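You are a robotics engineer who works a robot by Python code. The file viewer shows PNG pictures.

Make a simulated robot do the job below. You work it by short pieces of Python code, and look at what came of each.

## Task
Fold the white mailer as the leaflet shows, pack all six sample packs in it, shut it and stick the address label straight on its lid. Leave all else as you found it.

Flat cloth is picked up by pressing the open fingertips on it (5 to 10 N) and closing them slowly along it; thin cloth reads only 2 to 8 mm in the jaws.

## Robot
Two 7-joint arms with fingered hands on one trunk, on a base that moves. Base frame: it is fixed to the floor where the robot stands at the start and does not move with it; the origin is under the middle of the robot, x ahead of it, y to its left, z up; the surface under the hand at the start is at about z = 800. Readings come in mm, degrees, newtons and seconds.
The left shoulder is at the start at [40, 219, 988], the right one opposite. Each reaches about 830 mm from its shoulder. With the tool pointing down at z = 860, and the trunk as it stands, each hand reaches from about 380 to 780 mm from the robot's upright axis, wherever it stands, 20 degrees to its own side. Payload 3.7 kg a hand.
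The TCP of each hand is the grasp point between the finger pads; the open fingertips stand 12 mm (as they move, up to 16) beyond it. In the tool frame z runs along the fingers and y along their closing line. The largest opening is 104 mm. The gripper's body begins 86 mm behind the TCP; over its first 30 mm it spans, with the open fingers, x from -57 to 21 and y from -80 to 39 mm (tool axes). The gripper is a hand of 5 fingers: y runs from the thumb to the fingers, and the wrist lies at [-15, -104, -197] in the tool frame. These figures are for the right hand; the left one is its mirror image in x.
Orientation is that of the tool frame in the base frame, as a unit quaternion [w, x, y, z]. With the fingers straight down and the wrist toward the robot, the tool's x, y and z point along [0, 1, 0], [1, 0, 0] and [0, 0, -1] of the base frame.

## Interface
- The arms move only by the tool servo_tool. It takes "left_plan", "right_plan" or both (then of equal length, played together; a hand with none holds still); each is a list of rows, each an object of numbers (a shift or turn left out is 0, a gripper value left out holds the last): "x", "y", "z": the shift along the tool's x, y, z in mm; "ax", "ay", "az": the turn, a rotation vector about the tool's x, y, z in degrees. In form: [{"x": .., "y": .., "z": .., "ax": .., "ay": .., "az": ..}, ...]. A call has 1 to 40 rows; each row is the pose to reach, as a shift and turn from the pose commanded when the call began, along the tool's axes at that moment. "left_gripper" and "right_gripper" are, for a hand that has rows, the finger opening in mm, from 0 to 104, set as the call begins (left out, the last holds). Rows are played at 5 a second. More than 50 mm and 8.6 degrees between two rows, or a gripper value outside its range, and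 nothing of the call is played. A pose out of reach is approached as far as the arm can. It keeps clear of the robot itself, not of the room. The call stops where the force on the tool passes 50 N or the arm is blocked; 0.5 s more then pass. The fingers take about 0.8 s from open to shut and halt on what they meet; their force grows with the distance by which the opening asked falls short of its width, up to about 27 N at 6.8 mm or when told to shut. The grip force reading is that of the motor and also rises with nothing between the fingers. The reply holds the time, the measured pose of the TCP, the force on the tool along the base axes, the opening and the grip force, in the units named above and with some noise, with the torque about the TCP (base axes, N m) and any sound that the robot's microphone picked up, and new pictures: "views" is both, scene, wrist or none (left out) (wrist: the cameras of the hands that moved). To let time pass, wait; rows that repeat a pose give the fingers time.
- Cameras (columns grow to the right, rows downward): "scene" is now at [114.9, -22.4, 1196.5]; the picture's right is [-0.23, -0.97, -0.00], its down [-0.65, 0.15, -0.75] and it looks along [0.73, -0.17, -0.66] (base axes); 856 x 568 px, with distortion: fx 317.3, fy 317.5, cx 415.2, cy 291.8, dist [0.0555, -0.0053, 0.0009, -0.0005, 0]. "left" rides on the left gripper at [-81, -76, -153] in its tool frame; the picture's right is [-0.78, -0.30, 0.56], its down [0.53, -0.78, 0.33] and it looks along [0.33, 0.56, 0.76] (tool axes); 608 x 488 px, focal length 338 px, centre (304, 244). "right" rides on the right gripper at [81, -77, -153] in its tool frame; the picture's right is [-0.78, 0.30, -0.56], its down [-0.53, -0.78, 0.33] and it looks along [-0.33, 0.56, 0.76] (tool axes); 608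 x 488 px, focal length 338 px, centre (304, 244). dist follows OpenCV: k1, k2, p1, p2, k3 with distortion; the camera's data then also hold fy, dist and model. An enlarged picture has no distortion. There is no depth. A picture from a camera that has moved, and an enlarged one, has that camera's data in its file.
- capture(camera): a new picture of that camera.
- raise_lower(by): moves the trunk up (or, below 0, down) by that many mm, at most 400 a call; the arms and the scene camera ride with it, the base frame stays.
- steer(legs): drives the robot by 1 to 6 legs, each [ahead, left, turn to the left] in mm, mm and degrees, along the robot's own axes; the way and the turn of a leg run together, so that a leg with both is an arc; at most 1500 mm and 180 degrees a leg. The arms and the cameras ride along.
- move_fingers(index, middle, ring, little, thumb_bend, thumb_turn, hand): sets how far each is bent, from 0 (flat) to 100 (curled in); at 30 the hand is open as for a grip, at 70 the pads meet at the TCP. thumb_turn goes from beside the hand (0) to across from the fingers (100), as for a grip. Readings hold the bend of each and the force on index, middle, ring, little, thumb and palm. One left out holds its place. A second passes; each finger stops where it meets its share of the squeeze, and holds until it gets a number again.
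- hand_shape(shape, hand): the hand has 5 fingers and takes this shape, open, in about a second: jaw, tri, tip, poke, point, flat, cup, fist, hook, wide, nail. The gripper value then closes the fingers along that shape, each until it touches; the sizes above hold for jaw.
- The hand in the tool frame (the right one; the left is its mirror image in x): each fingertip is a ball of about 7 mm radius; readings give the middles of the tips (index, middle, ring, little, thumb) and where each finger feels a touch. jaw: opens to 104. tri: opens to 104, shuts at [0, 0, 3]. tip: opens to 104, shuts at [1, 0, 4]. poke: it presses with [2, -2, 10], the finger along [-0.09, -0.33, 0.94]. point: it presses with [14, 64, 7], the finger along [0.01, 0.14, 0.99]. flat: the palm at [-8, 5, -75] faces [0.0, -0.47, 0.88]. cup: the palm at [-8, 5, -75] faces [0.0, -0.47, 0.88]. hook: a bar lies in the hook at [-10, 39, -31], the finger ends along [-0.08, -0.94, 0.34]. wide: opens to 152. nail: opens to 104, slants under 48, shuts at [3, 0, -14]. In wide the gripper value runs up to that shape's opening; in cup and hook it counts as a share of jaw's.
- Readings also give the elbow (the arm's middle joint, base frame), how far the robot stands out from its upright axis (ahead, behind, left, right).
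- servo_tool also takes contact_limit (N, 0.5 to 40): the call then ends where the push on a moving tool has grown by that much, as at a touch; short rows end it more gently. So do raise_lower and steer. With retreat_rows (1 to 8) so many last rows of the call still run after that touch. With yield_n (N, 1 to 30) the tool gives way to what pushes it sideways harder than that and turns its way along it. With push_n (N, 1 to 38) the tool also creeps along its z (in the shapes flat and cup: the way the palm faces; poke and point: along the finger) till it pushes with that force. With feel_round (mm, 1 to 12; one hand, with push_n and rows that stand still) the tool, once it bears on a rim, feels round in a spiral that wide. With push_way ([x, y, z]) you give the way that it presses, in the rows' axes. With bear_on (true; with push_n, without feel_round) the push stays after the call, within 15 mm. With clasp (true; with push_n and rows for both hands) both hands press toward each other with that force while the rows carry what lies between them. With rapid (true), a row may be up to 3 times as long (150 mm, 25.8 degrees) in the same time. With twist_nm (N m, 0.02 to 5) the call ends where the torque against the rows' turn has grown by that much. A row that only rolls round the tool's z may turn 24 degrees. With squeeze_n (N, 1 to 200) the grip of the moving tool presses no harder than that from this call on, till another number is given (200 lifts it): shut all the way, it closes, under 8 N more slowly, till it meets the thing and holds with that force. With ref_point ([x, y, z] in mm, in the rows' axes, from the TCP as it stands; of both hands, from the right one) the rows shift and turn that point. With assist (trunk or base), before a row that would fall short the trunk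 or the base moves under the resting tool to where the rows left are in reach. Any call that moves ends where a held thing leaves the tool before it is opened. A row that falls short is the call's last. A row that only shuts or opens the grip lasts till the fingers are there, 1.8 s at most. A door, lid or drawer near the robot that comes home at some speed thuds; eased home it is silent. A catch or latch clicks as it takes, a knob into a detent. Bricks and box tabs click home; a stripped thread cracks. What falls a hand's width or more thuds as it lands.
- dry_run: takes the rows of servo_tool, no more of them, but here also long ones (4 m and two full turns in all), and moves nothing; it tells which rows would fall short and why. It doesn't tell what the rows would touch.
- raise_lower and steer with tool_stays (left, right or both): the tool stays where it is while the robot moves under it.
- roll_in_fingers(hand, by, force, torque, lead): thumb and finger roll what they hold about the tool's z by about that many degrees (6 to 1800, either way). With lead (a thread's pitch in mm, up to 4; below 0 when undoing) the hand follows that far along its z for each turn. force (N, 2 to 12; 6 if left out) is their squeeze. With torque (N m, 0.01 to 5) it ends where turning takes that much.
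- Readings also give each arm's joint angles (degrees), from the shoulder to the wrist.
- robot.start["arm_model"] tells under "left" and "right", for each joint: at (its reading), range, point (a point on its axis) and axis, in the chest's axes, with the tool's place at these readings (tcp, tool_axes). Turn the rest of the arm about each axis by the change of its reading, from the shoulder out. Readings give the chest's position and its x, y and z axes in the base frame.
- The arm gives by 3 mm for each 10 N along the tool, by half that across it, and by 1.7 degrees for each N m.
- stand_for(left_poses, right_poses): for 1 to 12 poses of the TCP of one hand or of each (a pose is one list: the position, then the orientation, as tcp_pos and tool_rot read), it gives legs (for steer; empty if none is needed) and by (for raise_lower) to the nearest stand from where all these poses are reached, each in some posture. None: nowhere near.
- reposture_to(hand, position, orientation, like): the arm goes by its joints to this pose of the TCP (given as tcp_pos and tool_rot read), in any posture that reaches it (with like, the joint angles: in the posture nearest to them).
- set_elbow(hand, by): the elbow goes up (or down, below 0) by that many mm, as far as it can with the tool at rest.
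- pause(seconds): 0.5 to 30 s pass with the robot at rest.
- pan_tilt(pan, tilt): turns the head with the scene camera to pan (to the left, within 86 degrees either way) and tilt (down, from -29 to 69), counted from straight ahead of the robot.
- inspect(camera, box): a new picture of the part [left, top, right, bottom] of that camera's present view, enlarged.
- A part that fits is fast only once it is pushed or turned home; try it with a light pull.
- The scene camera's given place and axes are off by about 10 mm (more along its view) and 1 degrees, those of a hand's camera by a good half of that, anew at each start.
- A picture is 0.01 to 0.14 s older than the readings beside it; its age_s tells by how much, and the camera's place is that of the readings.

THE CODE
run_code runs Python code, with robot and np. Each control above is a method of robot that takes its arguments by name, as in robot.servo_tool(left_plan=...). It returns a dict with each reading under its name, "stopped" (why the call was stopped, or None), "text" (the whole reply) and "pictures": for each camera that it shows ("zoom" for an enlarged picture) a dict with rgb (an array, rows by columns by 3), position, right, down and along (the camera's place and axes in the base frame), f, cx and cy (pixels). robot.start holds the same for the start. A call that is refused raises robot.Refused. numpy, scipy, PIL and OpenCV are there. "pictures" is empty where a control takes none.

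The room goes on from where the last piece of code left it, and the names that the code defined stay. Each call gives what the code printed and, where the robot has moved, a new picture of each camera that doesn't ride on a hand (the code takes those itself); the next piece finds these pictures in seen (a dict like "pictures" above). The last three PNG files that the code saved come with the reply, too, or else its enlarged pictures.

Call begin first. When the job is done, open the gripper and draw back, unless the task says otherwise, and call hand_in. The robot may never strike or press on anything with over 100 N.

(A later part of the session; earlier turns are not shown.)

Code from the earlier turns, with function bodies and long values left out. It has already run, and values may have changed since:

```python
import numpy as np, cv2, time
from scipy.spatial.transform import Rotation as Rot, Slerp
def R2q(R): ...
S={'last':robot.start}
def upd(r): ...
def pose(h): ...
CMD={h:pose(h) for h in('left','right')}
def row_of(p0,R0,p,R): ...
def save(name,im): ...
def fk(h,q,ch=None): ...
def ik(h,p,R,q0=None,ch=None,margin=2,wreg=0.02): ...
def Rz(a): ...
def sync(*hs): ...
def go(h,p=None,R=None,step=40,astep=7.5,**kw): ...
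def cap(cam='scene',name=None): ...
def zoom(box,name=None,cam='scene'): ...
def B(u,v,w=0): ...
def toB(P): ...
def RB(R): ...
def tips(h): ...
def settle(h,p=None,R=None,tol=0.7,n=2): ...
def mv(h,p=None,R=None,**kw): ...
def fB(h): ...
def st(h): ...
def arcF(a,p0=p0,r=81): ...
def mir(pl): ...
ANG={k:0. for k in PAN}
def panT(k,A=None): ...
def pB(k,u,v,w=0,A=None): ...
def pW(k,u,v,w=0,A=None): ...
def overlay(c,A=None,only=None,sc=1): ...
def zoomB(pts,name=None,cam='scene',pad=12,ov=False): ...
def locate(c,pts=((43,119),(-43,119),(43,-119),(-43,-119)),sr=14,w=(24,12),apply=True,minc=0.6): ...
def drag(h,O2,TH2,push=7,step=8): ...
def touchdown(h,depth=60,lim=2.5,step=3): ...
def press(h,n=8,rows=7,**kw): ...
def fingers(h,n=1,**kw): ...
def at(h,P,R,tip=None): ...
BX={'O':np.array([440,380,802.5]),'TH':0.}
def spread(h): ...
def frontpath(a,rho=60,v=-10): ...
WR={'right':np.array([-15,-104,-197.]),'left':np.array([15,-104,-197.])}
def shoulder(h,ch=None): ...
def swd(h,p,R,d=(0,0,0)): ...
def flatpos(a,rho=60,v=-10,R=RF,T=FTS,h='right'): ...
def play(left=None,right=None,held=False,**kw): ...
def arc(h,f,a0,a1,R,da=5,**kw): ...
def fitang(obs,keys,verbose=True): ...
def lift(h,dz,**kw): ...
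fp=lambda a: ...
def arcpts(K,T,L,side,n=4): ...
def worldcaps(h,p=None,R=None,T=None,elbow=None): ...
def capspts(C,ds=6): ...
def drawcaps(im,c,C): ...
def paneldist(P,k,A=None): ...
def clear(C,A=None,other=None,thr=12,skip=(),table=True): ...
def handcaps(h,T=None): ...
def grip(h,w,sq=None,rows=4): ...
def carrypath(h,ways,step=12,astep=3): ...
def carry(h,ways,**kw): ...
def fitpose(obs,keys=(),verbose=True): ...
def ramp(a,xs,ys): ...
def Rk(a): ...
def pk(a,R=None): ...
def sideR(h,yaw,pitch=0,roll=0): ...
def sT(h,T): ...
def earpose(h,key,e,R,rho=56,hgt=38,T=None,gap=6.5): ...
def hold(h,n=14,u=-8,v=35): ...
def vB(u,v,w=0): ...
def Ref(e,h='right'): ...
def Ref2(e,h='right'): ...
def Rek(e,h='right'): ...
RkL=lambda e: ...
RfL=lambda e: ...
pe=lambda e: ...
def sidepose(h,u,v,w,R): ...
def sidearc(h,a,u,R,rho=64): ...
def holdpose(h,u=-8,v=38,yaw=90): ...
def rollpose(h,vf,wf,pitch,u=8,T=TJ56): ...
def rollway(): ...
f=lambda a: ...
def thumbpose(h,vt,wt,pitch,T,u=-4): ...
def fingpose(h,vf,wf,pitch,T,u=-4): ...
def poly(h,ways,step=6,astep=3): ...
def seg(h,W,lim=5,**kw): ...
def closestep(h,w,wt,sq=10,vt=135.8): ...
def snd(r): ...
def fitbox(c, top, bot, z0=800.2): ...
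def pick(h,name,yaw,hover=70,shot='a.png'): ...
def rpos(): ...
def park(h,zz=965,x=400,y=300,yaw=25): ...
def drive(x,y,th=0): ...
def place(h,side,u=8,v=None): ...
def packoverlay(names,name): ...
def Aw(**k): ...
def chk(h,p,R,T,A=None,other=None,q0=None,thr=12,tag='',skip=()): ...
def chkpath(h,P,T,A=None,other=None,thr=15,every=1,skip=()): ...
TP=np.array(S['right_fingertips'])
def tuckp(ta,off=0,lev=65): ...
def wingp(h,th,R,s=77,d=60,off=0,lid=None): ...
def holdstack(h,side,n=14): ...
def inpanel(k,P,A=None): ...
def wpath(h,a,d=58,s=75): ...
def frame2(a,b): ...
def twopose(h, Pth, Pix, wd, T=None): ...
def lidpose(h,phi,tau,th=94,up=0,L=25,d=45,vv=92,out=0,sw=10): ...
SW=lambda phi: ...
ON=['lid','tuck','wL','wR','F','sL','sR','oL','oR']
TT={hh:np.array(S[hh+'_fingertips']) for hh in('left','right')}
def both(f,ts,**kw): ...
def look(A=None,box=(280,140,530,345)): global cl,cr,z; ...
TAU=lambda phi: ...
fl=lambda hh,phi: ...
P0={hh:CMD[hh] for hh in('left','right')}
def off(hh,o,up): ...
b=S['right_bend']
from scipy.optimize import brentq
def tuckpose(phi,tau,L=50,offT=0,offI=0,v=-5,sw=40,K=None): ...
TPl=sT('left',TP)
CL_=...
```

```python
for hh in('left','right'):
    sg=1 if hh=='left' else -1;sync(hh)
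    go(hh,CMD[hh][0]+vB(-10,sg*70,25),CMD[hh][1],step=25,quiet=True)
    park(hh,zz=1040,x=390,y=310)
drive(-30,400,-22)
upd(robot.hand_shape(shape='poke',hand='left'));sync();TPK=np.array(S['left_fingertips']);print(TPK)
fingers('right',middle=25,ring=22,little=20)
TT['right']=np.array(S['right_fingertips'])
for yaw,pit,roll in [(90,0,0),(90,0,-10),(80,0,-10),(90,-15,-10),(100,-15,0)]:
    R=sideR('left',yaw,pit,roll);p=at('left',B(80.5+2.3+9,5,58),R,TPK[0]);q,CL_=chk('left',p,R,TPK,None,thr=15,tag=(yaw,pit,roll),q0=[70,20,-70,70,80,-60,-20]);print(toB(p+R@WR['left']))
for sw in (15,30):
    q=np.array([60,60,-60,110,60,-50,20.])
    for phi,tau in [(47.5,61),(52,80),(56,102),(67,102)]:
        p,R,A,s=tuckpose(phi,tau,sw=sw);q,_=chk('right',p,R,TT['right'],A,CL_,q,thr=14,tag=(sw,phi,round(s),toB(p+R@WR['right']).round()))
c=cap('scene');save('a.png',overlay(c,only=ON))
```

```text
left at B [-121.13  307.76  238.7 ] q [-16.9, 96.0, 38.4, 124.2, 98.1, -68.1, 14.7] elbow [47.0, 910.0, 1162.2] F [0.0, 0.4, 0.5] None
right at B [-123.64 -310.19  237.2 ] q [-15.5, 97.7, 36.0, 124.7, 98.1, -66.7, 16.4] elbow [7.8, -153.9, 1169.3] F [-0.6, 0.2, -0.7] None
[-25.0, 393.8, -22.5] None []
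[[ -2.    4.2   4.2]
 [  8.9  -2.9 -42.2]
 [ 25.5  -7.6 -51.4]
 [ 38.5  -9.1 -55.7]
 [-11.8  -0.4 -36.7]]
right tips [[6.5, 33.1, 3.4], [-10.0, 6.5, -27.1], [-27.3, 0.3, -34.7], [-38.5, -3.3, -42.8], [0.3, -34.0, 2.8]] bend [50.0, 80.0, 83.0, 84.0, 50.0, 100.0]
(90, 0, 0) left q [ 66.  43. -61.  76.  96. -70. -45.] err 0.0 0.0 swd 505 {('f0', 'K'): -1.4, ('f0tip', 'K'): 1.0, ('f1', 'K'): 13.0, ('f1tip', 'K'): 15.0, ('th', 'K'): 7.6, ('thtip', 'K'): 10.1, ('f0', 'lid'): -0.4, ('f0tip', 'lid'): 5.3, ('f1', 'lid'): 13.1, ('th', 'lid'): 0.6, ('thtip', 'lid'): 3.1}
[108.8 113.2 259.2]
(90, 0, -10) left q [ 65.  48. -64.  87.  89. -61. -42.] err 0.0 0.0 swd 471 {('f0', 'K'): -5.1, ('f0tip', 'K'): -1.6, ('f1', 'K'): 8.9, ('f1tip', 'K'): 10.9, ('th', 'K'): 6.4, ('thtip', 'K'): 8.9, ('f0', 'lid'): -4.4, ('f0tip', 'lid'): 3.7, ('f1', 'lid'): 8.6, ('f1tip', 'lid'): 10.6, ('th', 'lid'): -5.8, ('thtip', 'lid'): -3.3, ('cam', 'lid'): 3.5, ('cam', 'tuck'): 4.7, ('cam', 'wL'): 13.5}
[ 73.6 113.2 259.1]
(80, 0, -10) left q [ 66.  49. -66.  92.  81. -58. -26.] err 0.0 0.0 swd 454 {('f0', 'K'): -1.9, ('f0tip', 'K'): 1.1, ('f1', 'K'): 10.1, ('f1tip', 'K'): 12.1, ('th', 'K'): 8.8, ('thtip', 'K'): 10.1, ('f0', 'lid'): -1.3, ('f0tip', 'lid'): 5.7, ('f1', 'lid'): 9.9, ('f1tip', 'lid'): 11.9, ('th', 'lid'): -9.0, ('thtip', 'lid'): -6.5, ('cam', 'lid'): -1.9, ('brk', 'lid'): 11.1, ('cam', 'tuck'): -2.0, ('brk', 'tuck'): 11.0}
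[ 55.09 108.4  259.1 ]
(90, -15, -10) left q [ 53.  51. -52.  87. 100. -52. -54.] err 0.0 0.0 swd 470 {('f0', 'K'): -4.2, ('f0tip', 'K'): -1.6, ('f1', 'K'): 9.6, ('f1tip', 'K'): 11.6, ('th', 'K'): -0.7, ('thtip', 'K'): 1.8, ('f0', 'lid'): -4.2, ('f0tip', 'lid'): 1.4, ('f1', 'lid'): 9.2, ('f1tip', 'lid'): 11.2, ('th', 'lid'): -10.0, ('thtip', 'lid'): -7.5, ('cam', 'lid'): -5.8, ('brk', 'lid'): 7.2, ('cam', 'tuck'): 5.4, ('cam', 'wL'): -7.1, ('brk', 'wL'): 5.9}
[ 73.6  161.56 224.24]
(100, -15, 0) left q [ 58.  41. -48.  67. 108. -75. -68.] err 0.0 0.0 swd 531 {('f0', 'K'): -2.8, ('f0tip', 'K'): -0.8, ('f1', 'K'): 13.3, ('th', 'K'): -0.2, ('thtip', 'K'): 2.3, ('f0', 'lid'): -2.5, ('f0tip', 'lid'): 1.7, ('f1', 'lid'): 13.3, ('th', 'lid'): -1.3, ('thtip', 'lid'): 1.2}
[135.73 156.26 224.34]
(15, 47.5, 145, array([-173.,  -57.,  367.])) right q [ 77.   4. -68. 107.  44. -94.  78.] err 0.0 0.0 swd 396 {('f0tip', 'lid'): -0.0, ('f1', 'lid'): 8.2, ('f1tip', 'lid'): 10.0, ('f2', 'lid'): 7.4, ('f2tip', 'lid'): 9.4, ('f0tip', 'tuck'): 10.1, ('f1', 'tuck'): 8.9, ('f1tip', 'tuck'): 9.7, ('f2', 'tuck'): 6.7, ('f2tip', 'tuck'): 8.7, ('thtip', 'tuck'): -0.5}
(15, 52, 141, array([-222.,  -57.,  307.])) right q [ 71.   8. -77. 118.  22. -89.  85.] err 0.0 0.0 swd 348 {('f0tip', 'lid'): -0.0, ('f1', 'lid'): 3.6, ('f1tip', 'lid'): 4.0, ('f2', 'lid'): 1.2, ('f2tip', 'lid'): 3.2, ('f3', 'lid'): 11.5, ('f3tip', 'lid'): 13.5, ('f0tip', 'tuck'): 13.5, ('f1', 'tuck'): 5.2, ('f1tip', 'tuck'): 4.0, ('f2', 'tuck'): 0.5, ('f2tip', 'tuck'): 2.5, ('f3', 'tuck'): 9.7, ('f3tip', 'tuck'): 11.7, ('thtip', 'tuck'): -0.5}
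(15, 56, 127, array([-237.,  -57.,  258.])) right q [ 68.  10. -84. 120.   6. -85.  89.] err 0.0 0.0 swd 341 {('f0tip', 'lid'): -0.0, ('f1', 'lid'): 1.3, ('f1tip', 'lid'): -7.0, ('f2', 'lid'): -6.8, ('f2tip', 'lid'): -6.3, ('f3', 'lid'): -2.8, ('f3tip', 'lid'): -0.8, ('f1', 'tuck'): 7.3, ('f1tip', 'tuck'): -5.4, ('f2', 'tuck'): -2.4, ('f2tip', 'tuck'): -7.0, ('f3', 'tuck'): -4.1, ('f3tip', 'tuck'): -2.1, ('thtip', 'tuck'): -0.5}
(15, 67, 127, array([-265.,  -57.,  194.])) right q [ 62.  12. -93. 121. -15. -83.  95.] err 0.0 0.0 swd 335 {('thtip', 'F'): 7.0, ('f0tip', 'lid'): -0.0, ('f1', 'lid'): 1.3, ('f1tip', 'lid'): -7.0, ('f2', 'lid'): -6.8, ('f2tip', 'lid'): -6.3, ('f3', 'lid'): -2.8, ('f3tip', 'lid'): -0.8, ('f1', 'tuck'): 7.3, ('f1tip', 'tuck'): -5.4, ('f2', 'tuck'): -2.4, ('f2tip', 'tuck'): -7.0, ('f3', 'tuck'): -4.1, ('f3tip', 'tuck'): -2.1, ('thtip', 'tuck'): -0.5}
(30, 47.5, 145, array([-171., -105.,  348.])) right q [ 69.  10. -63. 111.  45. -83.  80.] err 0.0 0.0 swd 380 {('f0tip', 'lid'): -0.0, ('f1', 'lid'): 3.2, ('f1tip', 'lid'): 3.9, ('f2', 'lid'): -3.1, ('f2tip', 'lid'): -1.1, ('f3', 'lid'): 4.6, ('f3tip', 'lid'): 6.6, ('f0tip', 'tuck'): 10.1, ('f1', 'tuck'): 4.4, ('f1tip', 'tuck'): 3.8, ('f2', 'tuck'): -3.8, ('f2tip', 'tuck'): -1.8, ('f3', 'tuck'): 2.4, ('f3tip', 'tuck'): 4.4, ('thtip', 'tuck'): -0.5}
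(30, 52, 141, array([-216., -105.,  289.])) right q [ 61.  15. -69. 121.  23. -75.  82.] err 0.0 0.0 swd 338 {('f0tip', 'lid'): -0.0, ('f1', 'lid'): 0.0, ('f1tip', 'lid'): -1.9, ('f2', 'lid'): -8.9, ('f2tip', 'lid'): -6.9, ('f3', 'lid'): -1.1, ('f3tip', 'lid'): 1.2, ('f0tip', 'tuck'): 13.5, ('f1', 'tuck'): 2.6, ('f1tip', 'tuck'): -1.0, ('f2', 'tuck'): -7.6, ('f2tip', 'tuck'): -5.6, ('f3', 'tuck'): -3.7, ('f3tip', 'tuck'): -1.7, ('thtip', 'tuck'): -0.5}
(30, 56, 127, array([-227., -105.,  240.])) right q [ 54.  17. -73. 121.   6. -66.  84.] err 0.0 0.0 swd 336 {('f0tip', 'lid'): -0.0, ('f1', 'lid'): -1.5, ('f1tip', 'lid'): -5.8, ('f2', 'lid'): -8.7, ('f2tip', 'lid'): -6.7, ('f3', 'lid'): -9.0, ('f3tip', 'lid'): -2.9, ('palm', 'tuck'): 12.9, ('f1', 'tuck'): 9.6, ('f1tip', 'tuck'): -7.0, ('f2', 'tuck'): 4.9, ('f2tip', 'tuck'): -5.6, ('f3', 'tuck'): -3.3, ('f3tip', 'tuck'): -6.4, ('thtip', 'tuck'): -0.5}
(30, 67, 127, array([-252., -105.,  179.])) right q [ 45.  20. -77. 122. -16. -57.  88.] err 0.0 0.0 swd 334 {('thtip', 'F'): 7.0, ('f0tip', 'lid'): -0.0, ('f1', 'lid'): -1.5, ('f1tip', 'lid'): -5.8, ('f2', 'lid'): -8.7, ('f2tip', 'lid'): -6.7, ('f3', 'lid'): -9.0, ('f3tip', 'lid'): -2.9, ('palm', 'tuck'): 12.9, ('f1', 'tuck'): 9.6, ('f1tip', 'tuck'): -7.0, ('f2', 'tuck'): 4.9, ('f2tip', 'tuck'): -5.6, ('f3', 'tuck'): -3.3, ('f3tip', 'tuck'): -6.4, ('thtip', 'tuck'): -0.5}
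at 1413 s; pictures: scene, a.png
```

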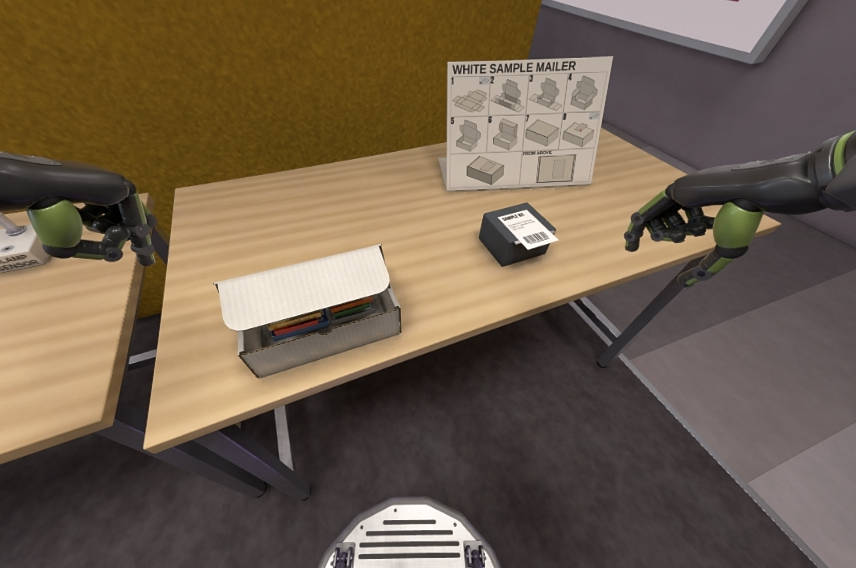

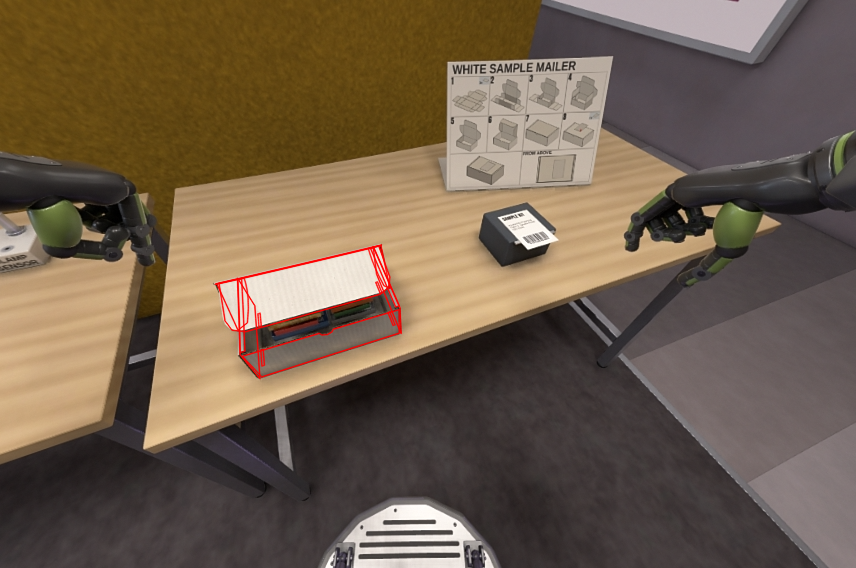

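```python
fingers('right',n=2,middle=25,ring=22,little=20)
if S['right_bend'][1]>35:
    upd(robot.hand_shape(shape='jaw',hand='right'));print(S['right_bend']);fingers('right',n=2,index=50,thumb_bend=50,middle=25,ring=22,little=20)
sync();TT['right']=np.array(S['right_fingertips'])
for yaw,pit,roll in [(90,0,12),(80,0,15),(80,-8,18)]:
    R=sideR('left',yaw,pit,roll);p=at('left',B(80.5+2.3+7,5,58),R,TPK[0]);q,CL_=chk('left',p,R,TPK,None,thr=15,tag=(yaw,pit,roll),q0=[70,20,-70,70,80,-60,-20]);print(toB(p+R@WR['left']))
for sw in (15,30):
    q=np.array([60,60,-60,110,60,-50,20.])
    for phi,tau in [(47.5,61),(52,80),(56,102),(67,102)]:
        p,R,A,s=tuckpose(phi,tau,sw=sw);q,_=chk('right',p,R,TT['right'],A,CL_,q,thr=14,tag=(sw,phi,round(s),toB(p+R@WR['right']).round()))
```

```text
right tips [[6.5, 33.1, 3.4], [-10.8, 46.3, -3.3], [-26.7, 38.1, -8.7], [-39.9, 28.0, -23.0], [0.3, -34.0, 2.8]] bend [50.0, 42.0, 50.0, 59.0, 50.0, 100.0]
[32.0, 30.0, 32.0, 30.0, 33.0, 98.0]
right tips [[5.8, 37.0, 4.9], [-11.5, 67.9, 2.8], [-27.8, 70.3, -3.8], [-45.1, 59.5, -20.7], [4.1, -36.5, 3.7]] bend [46.0, 25.0, 22.0, 25.0, 56.0, 97.0]
(90, 0, 12) left q [ 67.  37. -59.  62. 101. -81. -48.] err 0.0 0.0 swd 545 {('f0', 'K'): 0.2, ('f0tip', 'K'): 0.1, ('th', 'K'): 9.5, ('thtip', 'K'): 12.0, ('f0', 'lid'): 2.1, ('f0tip', 'lid'): 6.2, ('th', 'lid'): 6.1, ('thtip', 'lid'): 8.6}
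[148.26 113.2  251.27]
(80, 0, 15) left q [ 66.  40. -59.  66. 101. -76. -37.] err 0.0 0.0 swd 534 {('f0', 'K'): 3.5, ('f0tip', 'K'): 0.1, ('th', 'K'): 9.2, ('thtip', 'K'): 11.7, ('f0', 'lid'): 6.3, ('f0tip', 'lid'): 9.0, ('th', 'lid'): 4.3, ('thtip', 'lid'): 6.8}
[138.47 123.45 247.94]
(80, -8, 18) left q [ 61.  40. -53.  64. 106. -75. -44.] err 0.0 0.0 swd 539 {('f0', 'K'): 3.9, ('f0tip', 'K'): 0.1, ('th', 'K'): 5.0, ('thtip', 'K'): 7.5, ('f0', 'lid'): 6.4, ('f0tip', 'lid'): 8.4, ('th', 'lid'): 1.9, ('thtip', 'lid'): 4.4}
[143.85 149.63 227.23]
(15, 47.5, 136, array([-155.,  -57.,  375.])) right q [ 79.   4. -69. 103.  50. -92.  73.] err 0.0 0.0 swd 413 {('f0tip', 'lid'): 0.0, ('thtip', 'tuck'): -0.5}
(15, 52, 130, array([-201.,  -57.,  324.])) right q [ 75.   7. -76. 114.  32. -88.  80.] err 0.0 0.0 swd 367 {('f0tip', 'lid'): 0.0, ('thtip', 'tuck'): -0.5}
(15, 56, 115, array([-215.,  -57.,  281.])) right q [ 71.   9. -82. 116.  18. -84.  83.] err 0.0 0.0 swd 357 {('f0tip', 'lid'): -0.0, ('thtip', 'tuck'): -0.5}
(15, 67, 115, array([-248.,  -57.,  221.])) right q [ 66.  11. -90. 120.  -2. -83.  89.] err 0.0 0.0 swd 340 {('thtip', 'F'): 7.0, ('f0tip', 'lid'): 0.0, ('thtip', 'tuck'): -0.5}
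(30, 47.5, 136, array([-155., -105.,  355.])) right q [ 72.  10. -65. 107.  51. -82.  76.] err 0.0 0.0 swd 396 {('f0tip', 'lid'): 0.0, ('thtip', 'tuck'): -0.5}
(30, 52, 130, array([-197., -105.,  304.])) right q [ 65.  14. -69. 117.  32. -75.  79.] err 0.0 0.0 swd 355 {('f0tip', 'lid'): 0.0, ('thtip', 'tuck'): -0.5}
(30, 56, 115, array([-208., -105.,  262.])) right q [ 60.  16. -73. 118.  18. -69.  80.] err 0.0 0.0 swd 349 {('palm', 'lid'): 11.1, ('f0tip', 'lid'): -0.0, ('f3', 'lid'): 13.2, ('palm', 'tuck'): 11.3, ('thtip', 'tuck'): -0.5}
(30, 67, 115, array([-237., -105.,  204.])) right q [ 51.  19. -77. 121.  -3. -61.  83.] err 0.0 0.0 swd 337 {('thtip', 'F'): 7.0, ('palm', 'lid'): 11.1, ('f0tip', 'lid'): 0.0, ('f3', 'lid'): 13.2, ('palm', 'tuck'): 11.3, ('thtip', 'tuck'): -0.5}
at 1420 s; pictures: scene
```

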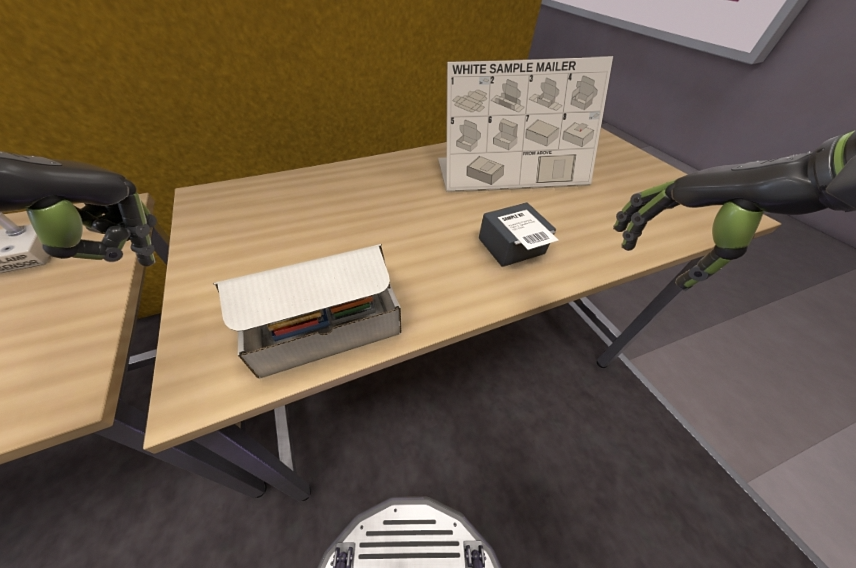

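```python
upd(robot.pause(seconds=1));print(S['right_bend'],S['right_fingertips'][0],S['right_fingertips'][4]);TT['right']=np.array(S['right_fingertips']);sync()
RSt=sideR('left',80,0,15);pSt=at('left',B(80.5+2.3+7,0,58),RSt,TPK[0])
PL=poly('left',[(pSt+vB(10,170,150),sideR('left',62,0,8)),(pSt+vB(25,30,90),RSt),(pSt+vB(12,0,0),RSt)],step=22,astep=4)
w1=chkpath('left',PL,TPK,thr=20)
p,R,A,s=tuckpose(47.5,61,offT=10,offI=12,sw=20)
PR=poly('right',[(p+vB(-30,-120,70),Rot.from_matrix([CMD['right'][1],R]).mean().as_matrix()),(p+vB(-5,0,35),R),(p,R)],step=22,astep=4)
w2=chkpath('right',PR,TT['right'],thr=20,other=worldcaps('left',pSt,RSt,TPK))
if min([99]+list(w1.values()))>6 and min([99]+list(w2.values()))>6:
    play(left=PL,quiet=True);settle('left');go('left',pSt+vB(1,0,0),RSt,step=2,quiet=True,contact_limit=1.5);st('left');print(toB(tips('left'))[0],S['left_joint angles'])
    play(right=PR,quiet=True);settle('right');st('right');print(toB(tips('right'))[[0,4]],S['right_joint angles'])
    upd(robot.pan_tilt(pan=22,tilt=50))
    look(box=(280,170,540,370))
```

```text
[46.0, 25.0, 22.0, 25.0, 57.0, 97.0] [5.8, 37.0, 4.9] [4.4, -34.1, 4.4]
left ikerr 30.5 q [-64. 145.  34.  79. 162. -39. -56.] {('f0tip', 'K'): 12.1, ('f0tip', 'lid'): 16.3, ('f0', 'K'): 15.5, ('th', 'K'): 13.4, ('thtip', 'K'): 15.9, ('f0', 'lid'): 17.8, ('th', 'lid'): 12.4, ('thtip', 'lid'): 14.9}
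right ikerr 90.6 q [-64. 145.  71. 127.  53. -40. 100.] {('f0tip', 'lid'): 12.0, ('f0tip', 'tuck'): 13.8, ('thtip', 'tuck'): 9.5}
  !! ['left hand out of reach, approached as far as the arm can: row 14 (row 14: joint 1, 5 at its end (1 is at the shoulder); short by 20.0 mm and 0.0 degrees)']
  !! ['left hand out of reach, approached as far as the arm can: row 1 (row 1: joint 1, 5 at its end (1 is at the shoulder); short by 26.0 mm and 0.0 degrees)']
  !! ['left hand out of reach, approached as far as the arm can: row 1 (row 1: joint 1, 5 at its end (1 is at the shoulder); short by 21.0 mm and 1.0 degrees)']
left B [100.7  31.9 137. ] F [ 0.1 -0.7 -0.3] ff [0.1, 0.0, 0.0, 0.0, 0.1, 0.0] touch [[-0.7, 35.6, 5.9], None, None, None, None]
[ 96.69  31.9  134.17] [-65.6, 140.8, 43.7, 68.1, 160.8, -57.4, -56.9]
  !! ['right hand out of reach, approached as far as the arm can: row 15 (row 15: joint 1, 2 at its end (1 is at the shoulder); short by 13.0 mm and 0.0 degrees)']
  !! ['right hand out of reach, approached as far as the arm can: row 1 (row 1: joint 2 at its end (1 is at the shoulder); short by 33.0 mm and 2.0 degrees)']
  !! ['right hand out of reach, approached as far as the arm can: row 1 (row 1: joint 1, 2 at its end (1 is at the shoulder); short by 37.0 mm and 2.0 degrees)']
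right B [ -93.9 -140.7  265.7] F [ 0.3 -0.4  0.8] ff [0.0, 0.1, 0.1, 0.0, 0.0, 0.0] touch [[0.1, 34.9, 5.7], None, None, None, None]
[[ -56.91 -133.24  264.75]
 [-130.02 -137.21  259.17]] [-66.1, 146.6, 90.2, 118.9, 77.6, -68.5, 72.9]
at 1434 s; pictures: scene, a.png, b.png
```

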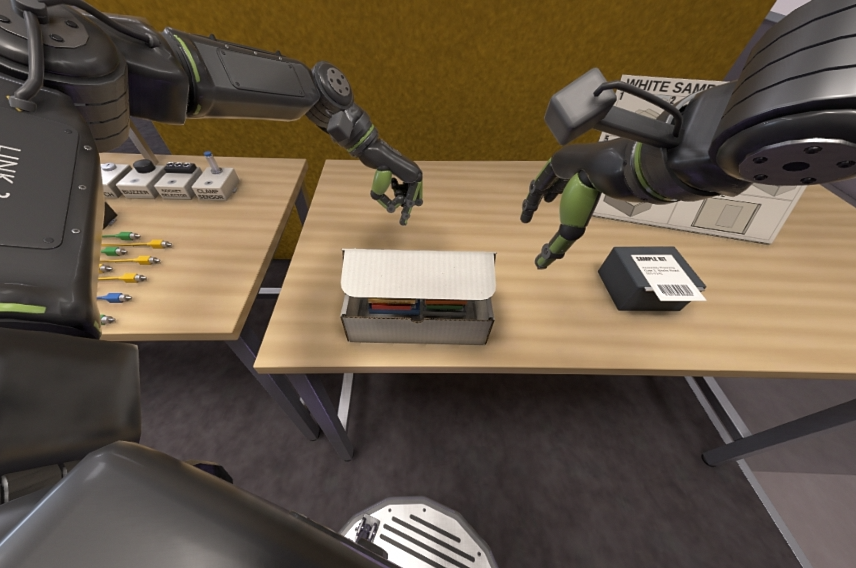

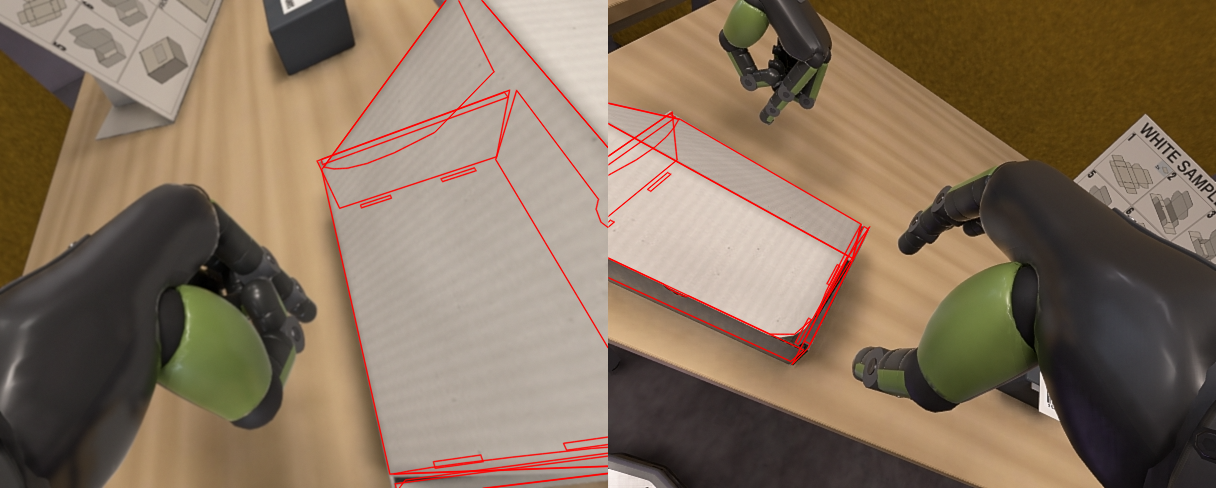

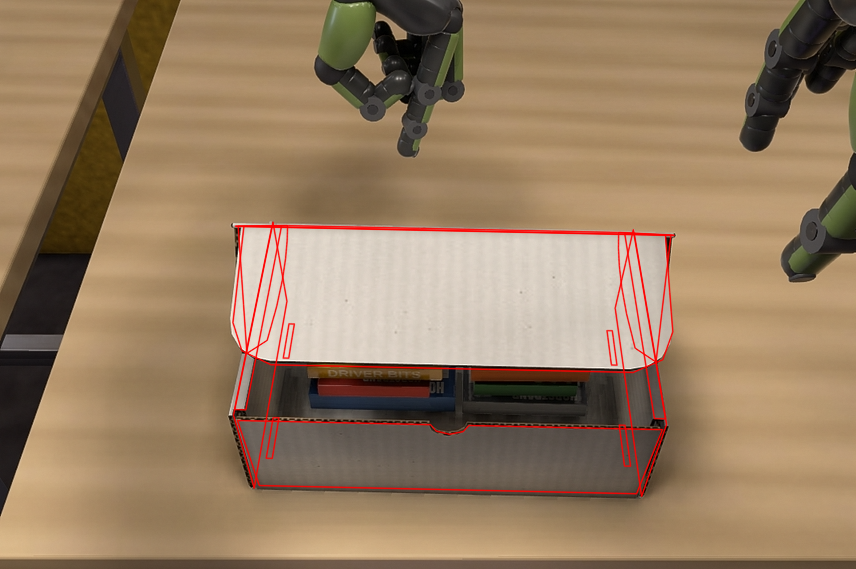

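```python
sync()
go('left',CMD['left'][0]+vB(0,60,110),step=25,quiet=True);park('left',zz=1120,x=360,y=400)
go('right',CMD['right'][0]+vB(-30,-100,30),step=25,quiet=True);park('right',zz=1100,x=400,y=330)
for hh,like in(('left',[70,70,-45,115,90,-80,18]),('right',[80,70,-55,115,90,-80,18])):
    p,R=pose(hh);q,e1,e2=ik(hh,p,R,like);print(q.round(),e1,fk(hh,q)[2][3])
    try:
        r=upd(robot.reposture_to(hand=hh,position=[float(x) for x in p],orientation=[float(x) for x in R2q(R)],like=[float(x) for x in q]));sync()
        print(hh,S[hh+'_joint angles'],S[hh+'_elbow'],r['stopped'],snd(r))
    except robot.Refused as e: print('refused',e)
```

```text
left at B [-17.52 259.78 316.9 ] q [5.7, 90.0, 34.0, 110.1, 105.4, -90.0, 0.3] elbow [230.1, 869.2, 1137.0] F [-0.7, 0.9, -0.1] None
right at B [-235.66 -439.61  297.2 ] q [-39.3, 98.4, 69.7, 114.6, 103.2, -77.3, 10.5] elbow [-146.9, -127.9, 1170.4] F [-0.2, -0.3, 0.1] None
[ 77.  90. -38. 110. 105. -90.   0.] 0.003353233507386153 [ 228.04  869.91 1137.96]
left [5.7, 90.0, 33.9, 110.1, 105.4, -89.9, 0.1] [228.6, 870.1, 1135.9] None []
[ 85.  80. -49. 114.  98. -86.  12.] 0.001453092377927305 [-124.59 -136.25 1133.51]
right [-66.1, 101.4, 104.9, 110.4, 102.4, -87.0, 11.8] [-122.7, -136.4, 1129.5] None []
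at 1453 s; pictures: scene
```

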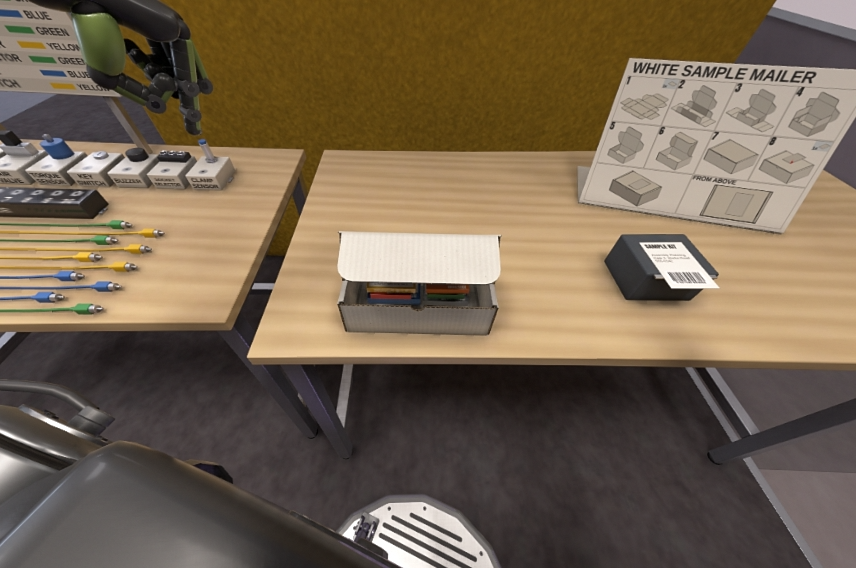

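```python
def repost(h,p,R,like):
    q,e1,e2=ik(h,p,R,like);print('want',q.round(),round(e1,1),fk(h,q)[2][3].round())
    try:
        r=upd(robot.reposture_to(hand=h,position=[float(x) for x in p],orientation=[float(x) for x in R2q(R)],like=[float(x) for x in q]));sync()
        print(h,S[h+'_joint angles'],S[h+'_elbow'],toB(pose(h)[0]),r['stopped'],snd(r))
    except robot.Refused as e: print('refused',e)
repost('left',B(70,190,300),sideR('left',50,-5,0),[70,40,-55,90,90,-75,0])
repost('right',B(-150,-260,290),sideR('right',10,-15,0),[75,40,-60,105,60,-80,50])
```

```text
want [ 84.  69. -42.  94.  94. -90.  -4.] 0.0 [ 321.  803. 1093.]
left [87.0, 71.1, -47.5, 95.2, 96.3, -87.5, -3.5] [318.3, 811.1, 1106.0] [ 70.12 189.95 302.1 ] None []
want [ 85.  53. -47. 129.  77. -85.  42.] 0.0 [  23. -126. 1094.]
right [-48.5, 120.2, 83.8, 125.8, 90.7, -60.9, 43.8] [-48.2, -118.5, 1187.5] [-150.58 -259.69  291.1 ] None []
at 1463 s; pictures: scene
```

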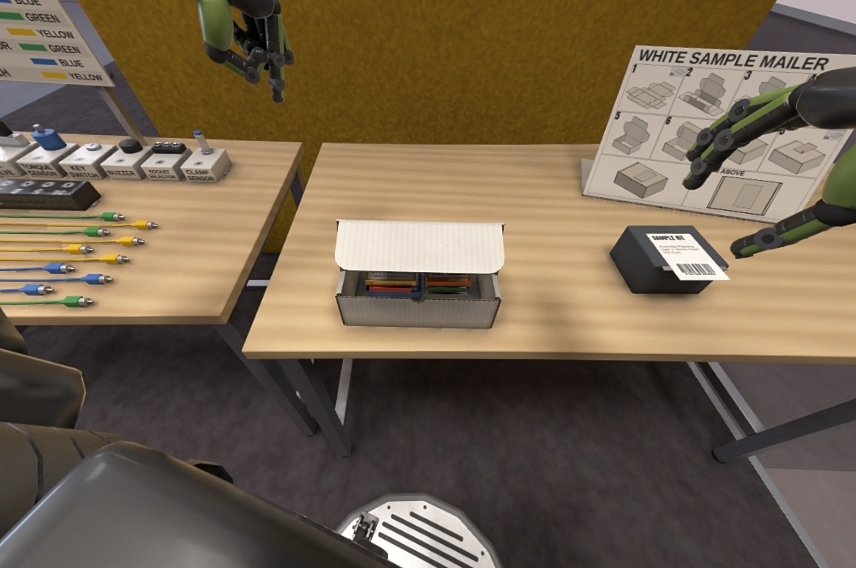

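```python
park('right',zz=1050,x=400,y=320)
r=upd(robot.set_elbow(hand='right',by=-170));sync();print(S['right_joint angles'],S['right_elbow'],r['stopped'],r['text'][:200])
```

```text
right at B [-232.25 -428.39  250.8 ] q [-46.6, 99.5, 78.9, 115.4, 102.6, -78.8, 12.7] elbow [-139.4, -133.1, 1119.4] F [0.1, 0.8, 0.2] None
[-62.9, 99.6, 97.2, 115.1, 101.0, -82.0, 13.3] [-128.3, -133.9, 1104.3] None time_s: 1467.7
left_tcp_pos: [545.7, 552.5, 1103.4]
left_tool_rot: [0.04, 0.944, 0.327, 0.015]
left_ft_force: [0.2, -0.1, -0.2]
left_wrist_torque: [-0.03, -0.02, 0.0]
left_width: 0.2
left_finger_force
at 1468 s; pictures: scene
```

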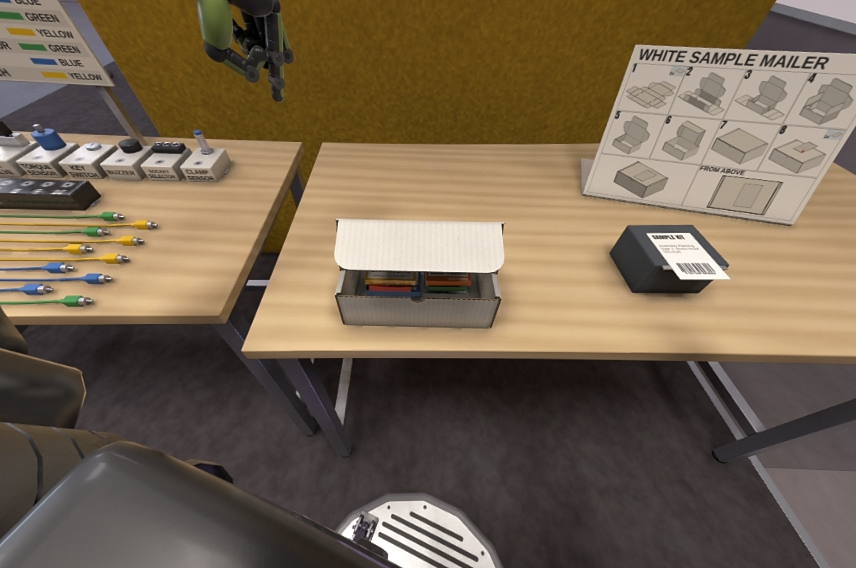

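```python
r=upd(robot.set_elbow(hand='right',by=45));sync();print(S['right_joint angles'],S['right_elbow'])
park('right',zz=1050,x=350,y=400,yaw=15)
print(S['right_joint angles'],S['right_elbow'],shoulder('right'))
r=upd(robot.set_elbow(hand='right',by=-60));sync();print(S['right_joint angles'],S['right_elbow'])
```

```text
[-18.5, 102.5, 47.3, 115.1, 106.8, -72.9, 11.0] [-152.1, -124.2, 1143.1]
right at B [-308.12 -485.82  248.2 ] q [-8.3, 85.2, 50.8, 116.5, 98.0, -93.9, 11.8] elbow [-181.9, -122.4, 1057.9] F [0.7, 0.3, -0.2] None
[-8.3, 85.2, 50.8, 116.5, 98.0, -93.9, 11.8] [-181.9, -122.4, 1057.9] [ -73.53  176.71 1070.07]
[37.9, 68.2, 18.6, 116.8, 87.1, -113.8, 12.8] [-110.6, -130.4, 992.9]
at 1473 s; pictures: scene
```

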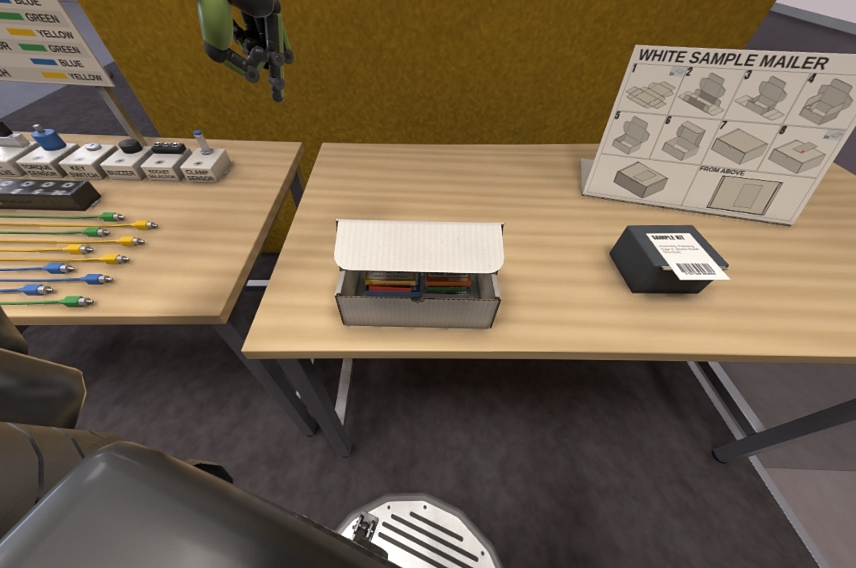

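```python
def safe(h,P,T,A=None,other=None,thr=20,need=6,skip=()):
    w=chkpath(h,P,T,A,other,thr=thr,skip=skip)
    Q=P if len(P)<=40 else P[::int(np.ceil(len(P)/39))]+[P[-1]]
    t=robot.dry_run(**{h+'_plan':[row_of(*CMD[h],p,R) for p,R in Q]})['text'].split('\n')[0];print('  dry:',t)
    return min([99]+list(w.values()))>need and 'every row' in t
mv('right',B(-170,-280,270),sideR('right',10,-15,0),step=25,astep=5)
print(S['right_bend']);TT['right']=np.array(S['right_fingertips'])
PL=poly('left',[(pSt+vB(25,30,90),RSt),(pSt+vB(12,0,0),RSt)],step=22,astep=4)
if safe('left',PL,TPK):
    play(left=PL,quiet=True);settle('left');go('left',pSt+vB(1,0,0),RSt,step=2,quiet=True,contact_limit=1.5);st('left');print(toB(tips('left'))[0],S['left_joint angles'])
    p,R,A,s=tuckpose(47.5,61,offT=10,offI=12,sw=20)
    PR=poly('right',[(p+vB(-10,-10,40),R),(p,R)],step=22,astep=4)
    if safe('right',PR,TT['right'],other=worldcaps('left')):
        play(right=PR,quiet=True);settle('right');st('right');print(toB(tips('right'))[[0,4]],S['right_joint angles'])
look(box=(280,170,540,370))
```

```text
right at B [-171.61 -279.82  271.9 ] q [73.3, 48.4, -26.7, 129.9, 76.7, -97.1, 36.9] elbow [35.1, -119.8, 1023.7] F [0.7, 0.5, -0.4] None
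[46.0, 25.0, 22.0, 19.0, 58.0, 97.0]
left ikerr 0.0 q [ 77.  40. -68.  64. 109. -76. -36.] {('f0tip', 'K'): 12.1, ('f0tip', 'lid'): 16.3, ('f0', 'K'): 15.5, ('th', 'K'): 13.4, ('thtip', 'K'): 15.9, ('f0', 'lid'): 17.8, ('th', 'lid'): 12.4, ('thtip', 'lid'): 14.9}
  dry: every row is in reach
left B [94.5  4.3 59.7] F [ 0.  -0.1  0.2] ff [0.1, 0.0, 0.0, 0.1, 0.1, 0.1] touch [[-0.7, 35.6, 5.9], None, None, None, None]
[90.49  4.3  56.93] [76.3, 41.8, -68.2, 67.6, 108.7, -75.4, -34.1]
right ikerr 0.0 q [ 79.   3. -60. 109.  45. -96.  74.] {('f0tip', 'lid'): 12.0, ('f0tip', 'tuck'): 14.4, ('thtip', 'tuck'): 9.5}
  dry: every row is in reach
right B [-55.3 -11.8 197.5] F [-0.2 -0.2  0. ] ff [0.1, 0.0, 0.0, 0.0, 0.0, 0.0] touch [[0.1, 34.9, 5.7], None, None, None, None]
[[-18.07  -5.97 199.67]
 [-89.77  -6.19 189.33]] [86.0, 7.6, -66.2, 110.3, 51.6, -89.8, 79.2]
at 1489 s; pictures: scene, a.png, b.png
```

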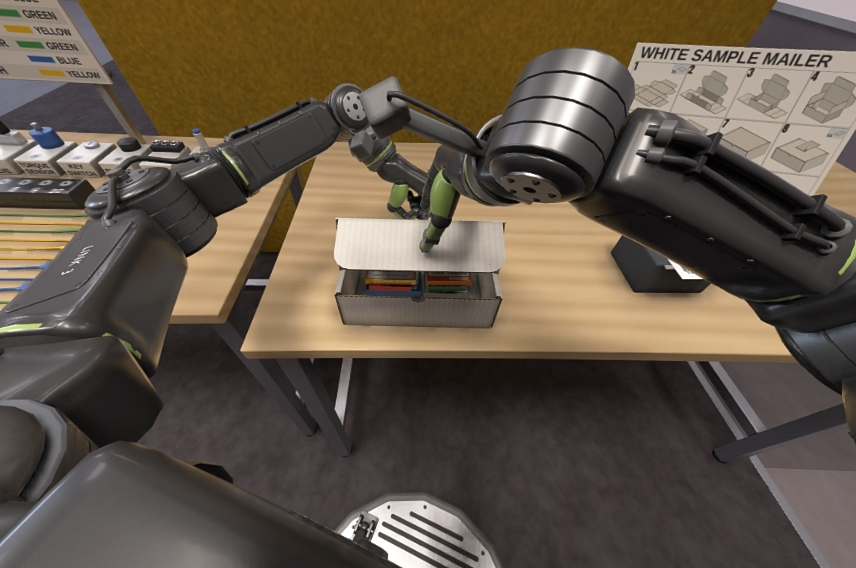

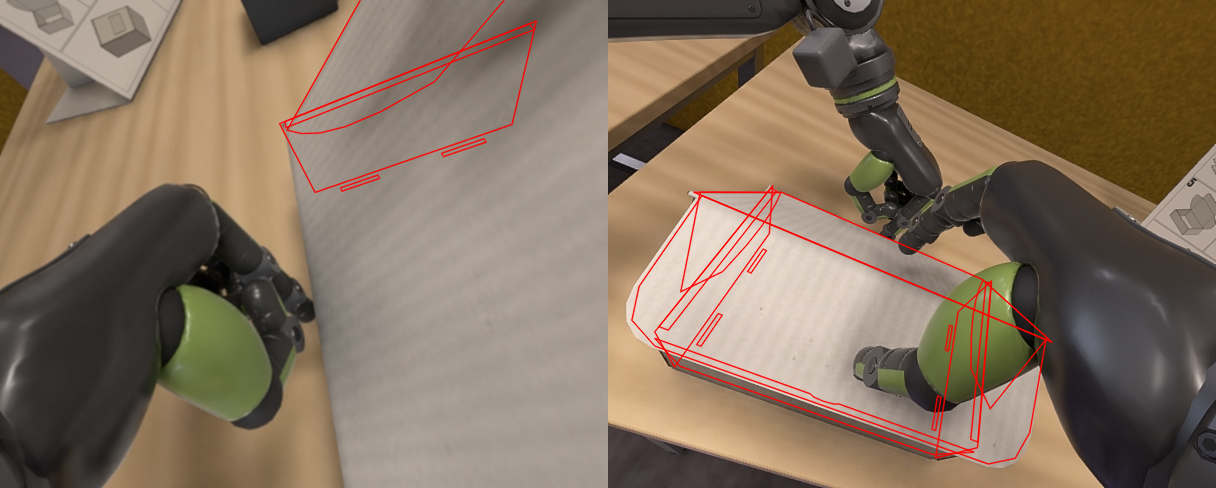

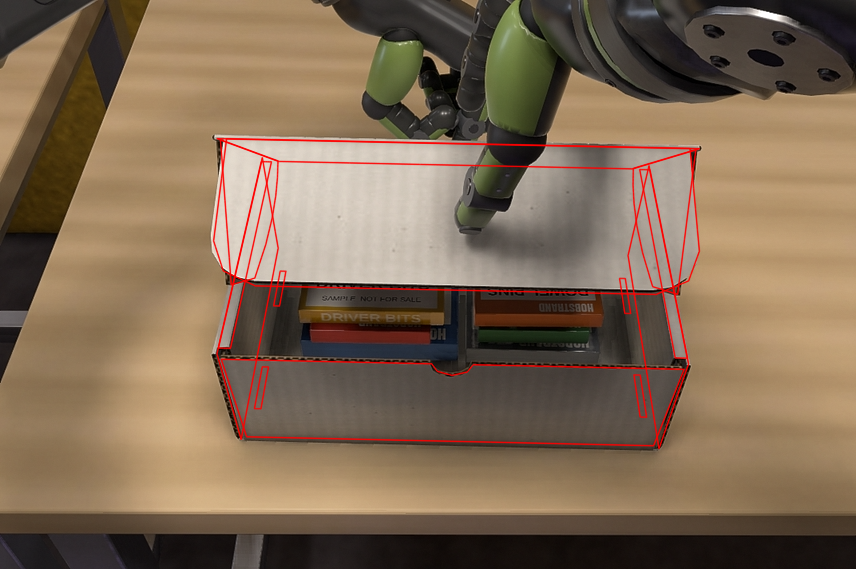

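```python
def rpath(ws,n=8,**kw):
    P=[]
    for a,b in zip(ws[:-1],ws[1:]):
        for t in np.linspace(0,1,n+1)[1:]:
            x=np.array(a)*(1-t)+np.array(b)*t;P.append(tuckpose(x[0],x[1],offT=x[2],offI=x[3],sw=20)[:2])
    r=play(right=P+[P[-1]]*3,quiet=True,**kw)
    print('meanF',(np.array(r.get('right_mean force',r['right_ft_force']))@Rz(BX['TH'])).round(1),'ff',S['right_finger forces'],'bend',S['right_bend'],toB(tips('right'))[[0,4]].round(1).tolist(),r['stopped'],snd(r));st('left');return r
r=rpath([(47.5,61,10,12),(47.5,61,0,5),(50,82,0,4)],contact_limit=6)
if not r['stopped']: r=rpath([(50,82,0,4),(55,101,0,1)],n=10,contact_limit=6)
look(Aw(lid=55,tuck=101),box=(300,190,530,350))
```

```text
meanF [-1.7  0.8  1.6] ff [0.1, 0.1, 0.0, 0.1, 1.3, 0.0] bend [51.0, 25.0, 22.0, 19.0, 49.0, 97.0] [[-21.7, -6.5, 178.3], [-86.7, -6.9, 156.8]] None []
left B [94.9  3.4 60.4] F [0.9 0.1 0.1] ff [0.0, 0.0, 0.1, 0.0, 0.1, 0.1] touch [[-0.7, 35.6, 5.9], None, None, None, None]
meanF [-2.5 -0.5  1.3] ff [0.3, 0.1, 0.0, 0.0, 3.7, 0.0] bend [50.0, 25.0, 22.0, 19.0, 58.0, 97.0] [[-17.4, -4.6, 155.3], [-79.6, -5.5, 130.3]] None []
left B [94.6  3.5 60.7] F [ 1.  -0.2 -0.5] ff [0.8, 0.0, 0.1, 0.0, 0.0, 0.1] touch [[-7.9, -0.1, 4.7], None, None, None, None]
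at 1497 s; pictures: scene, a.png, b.png
```

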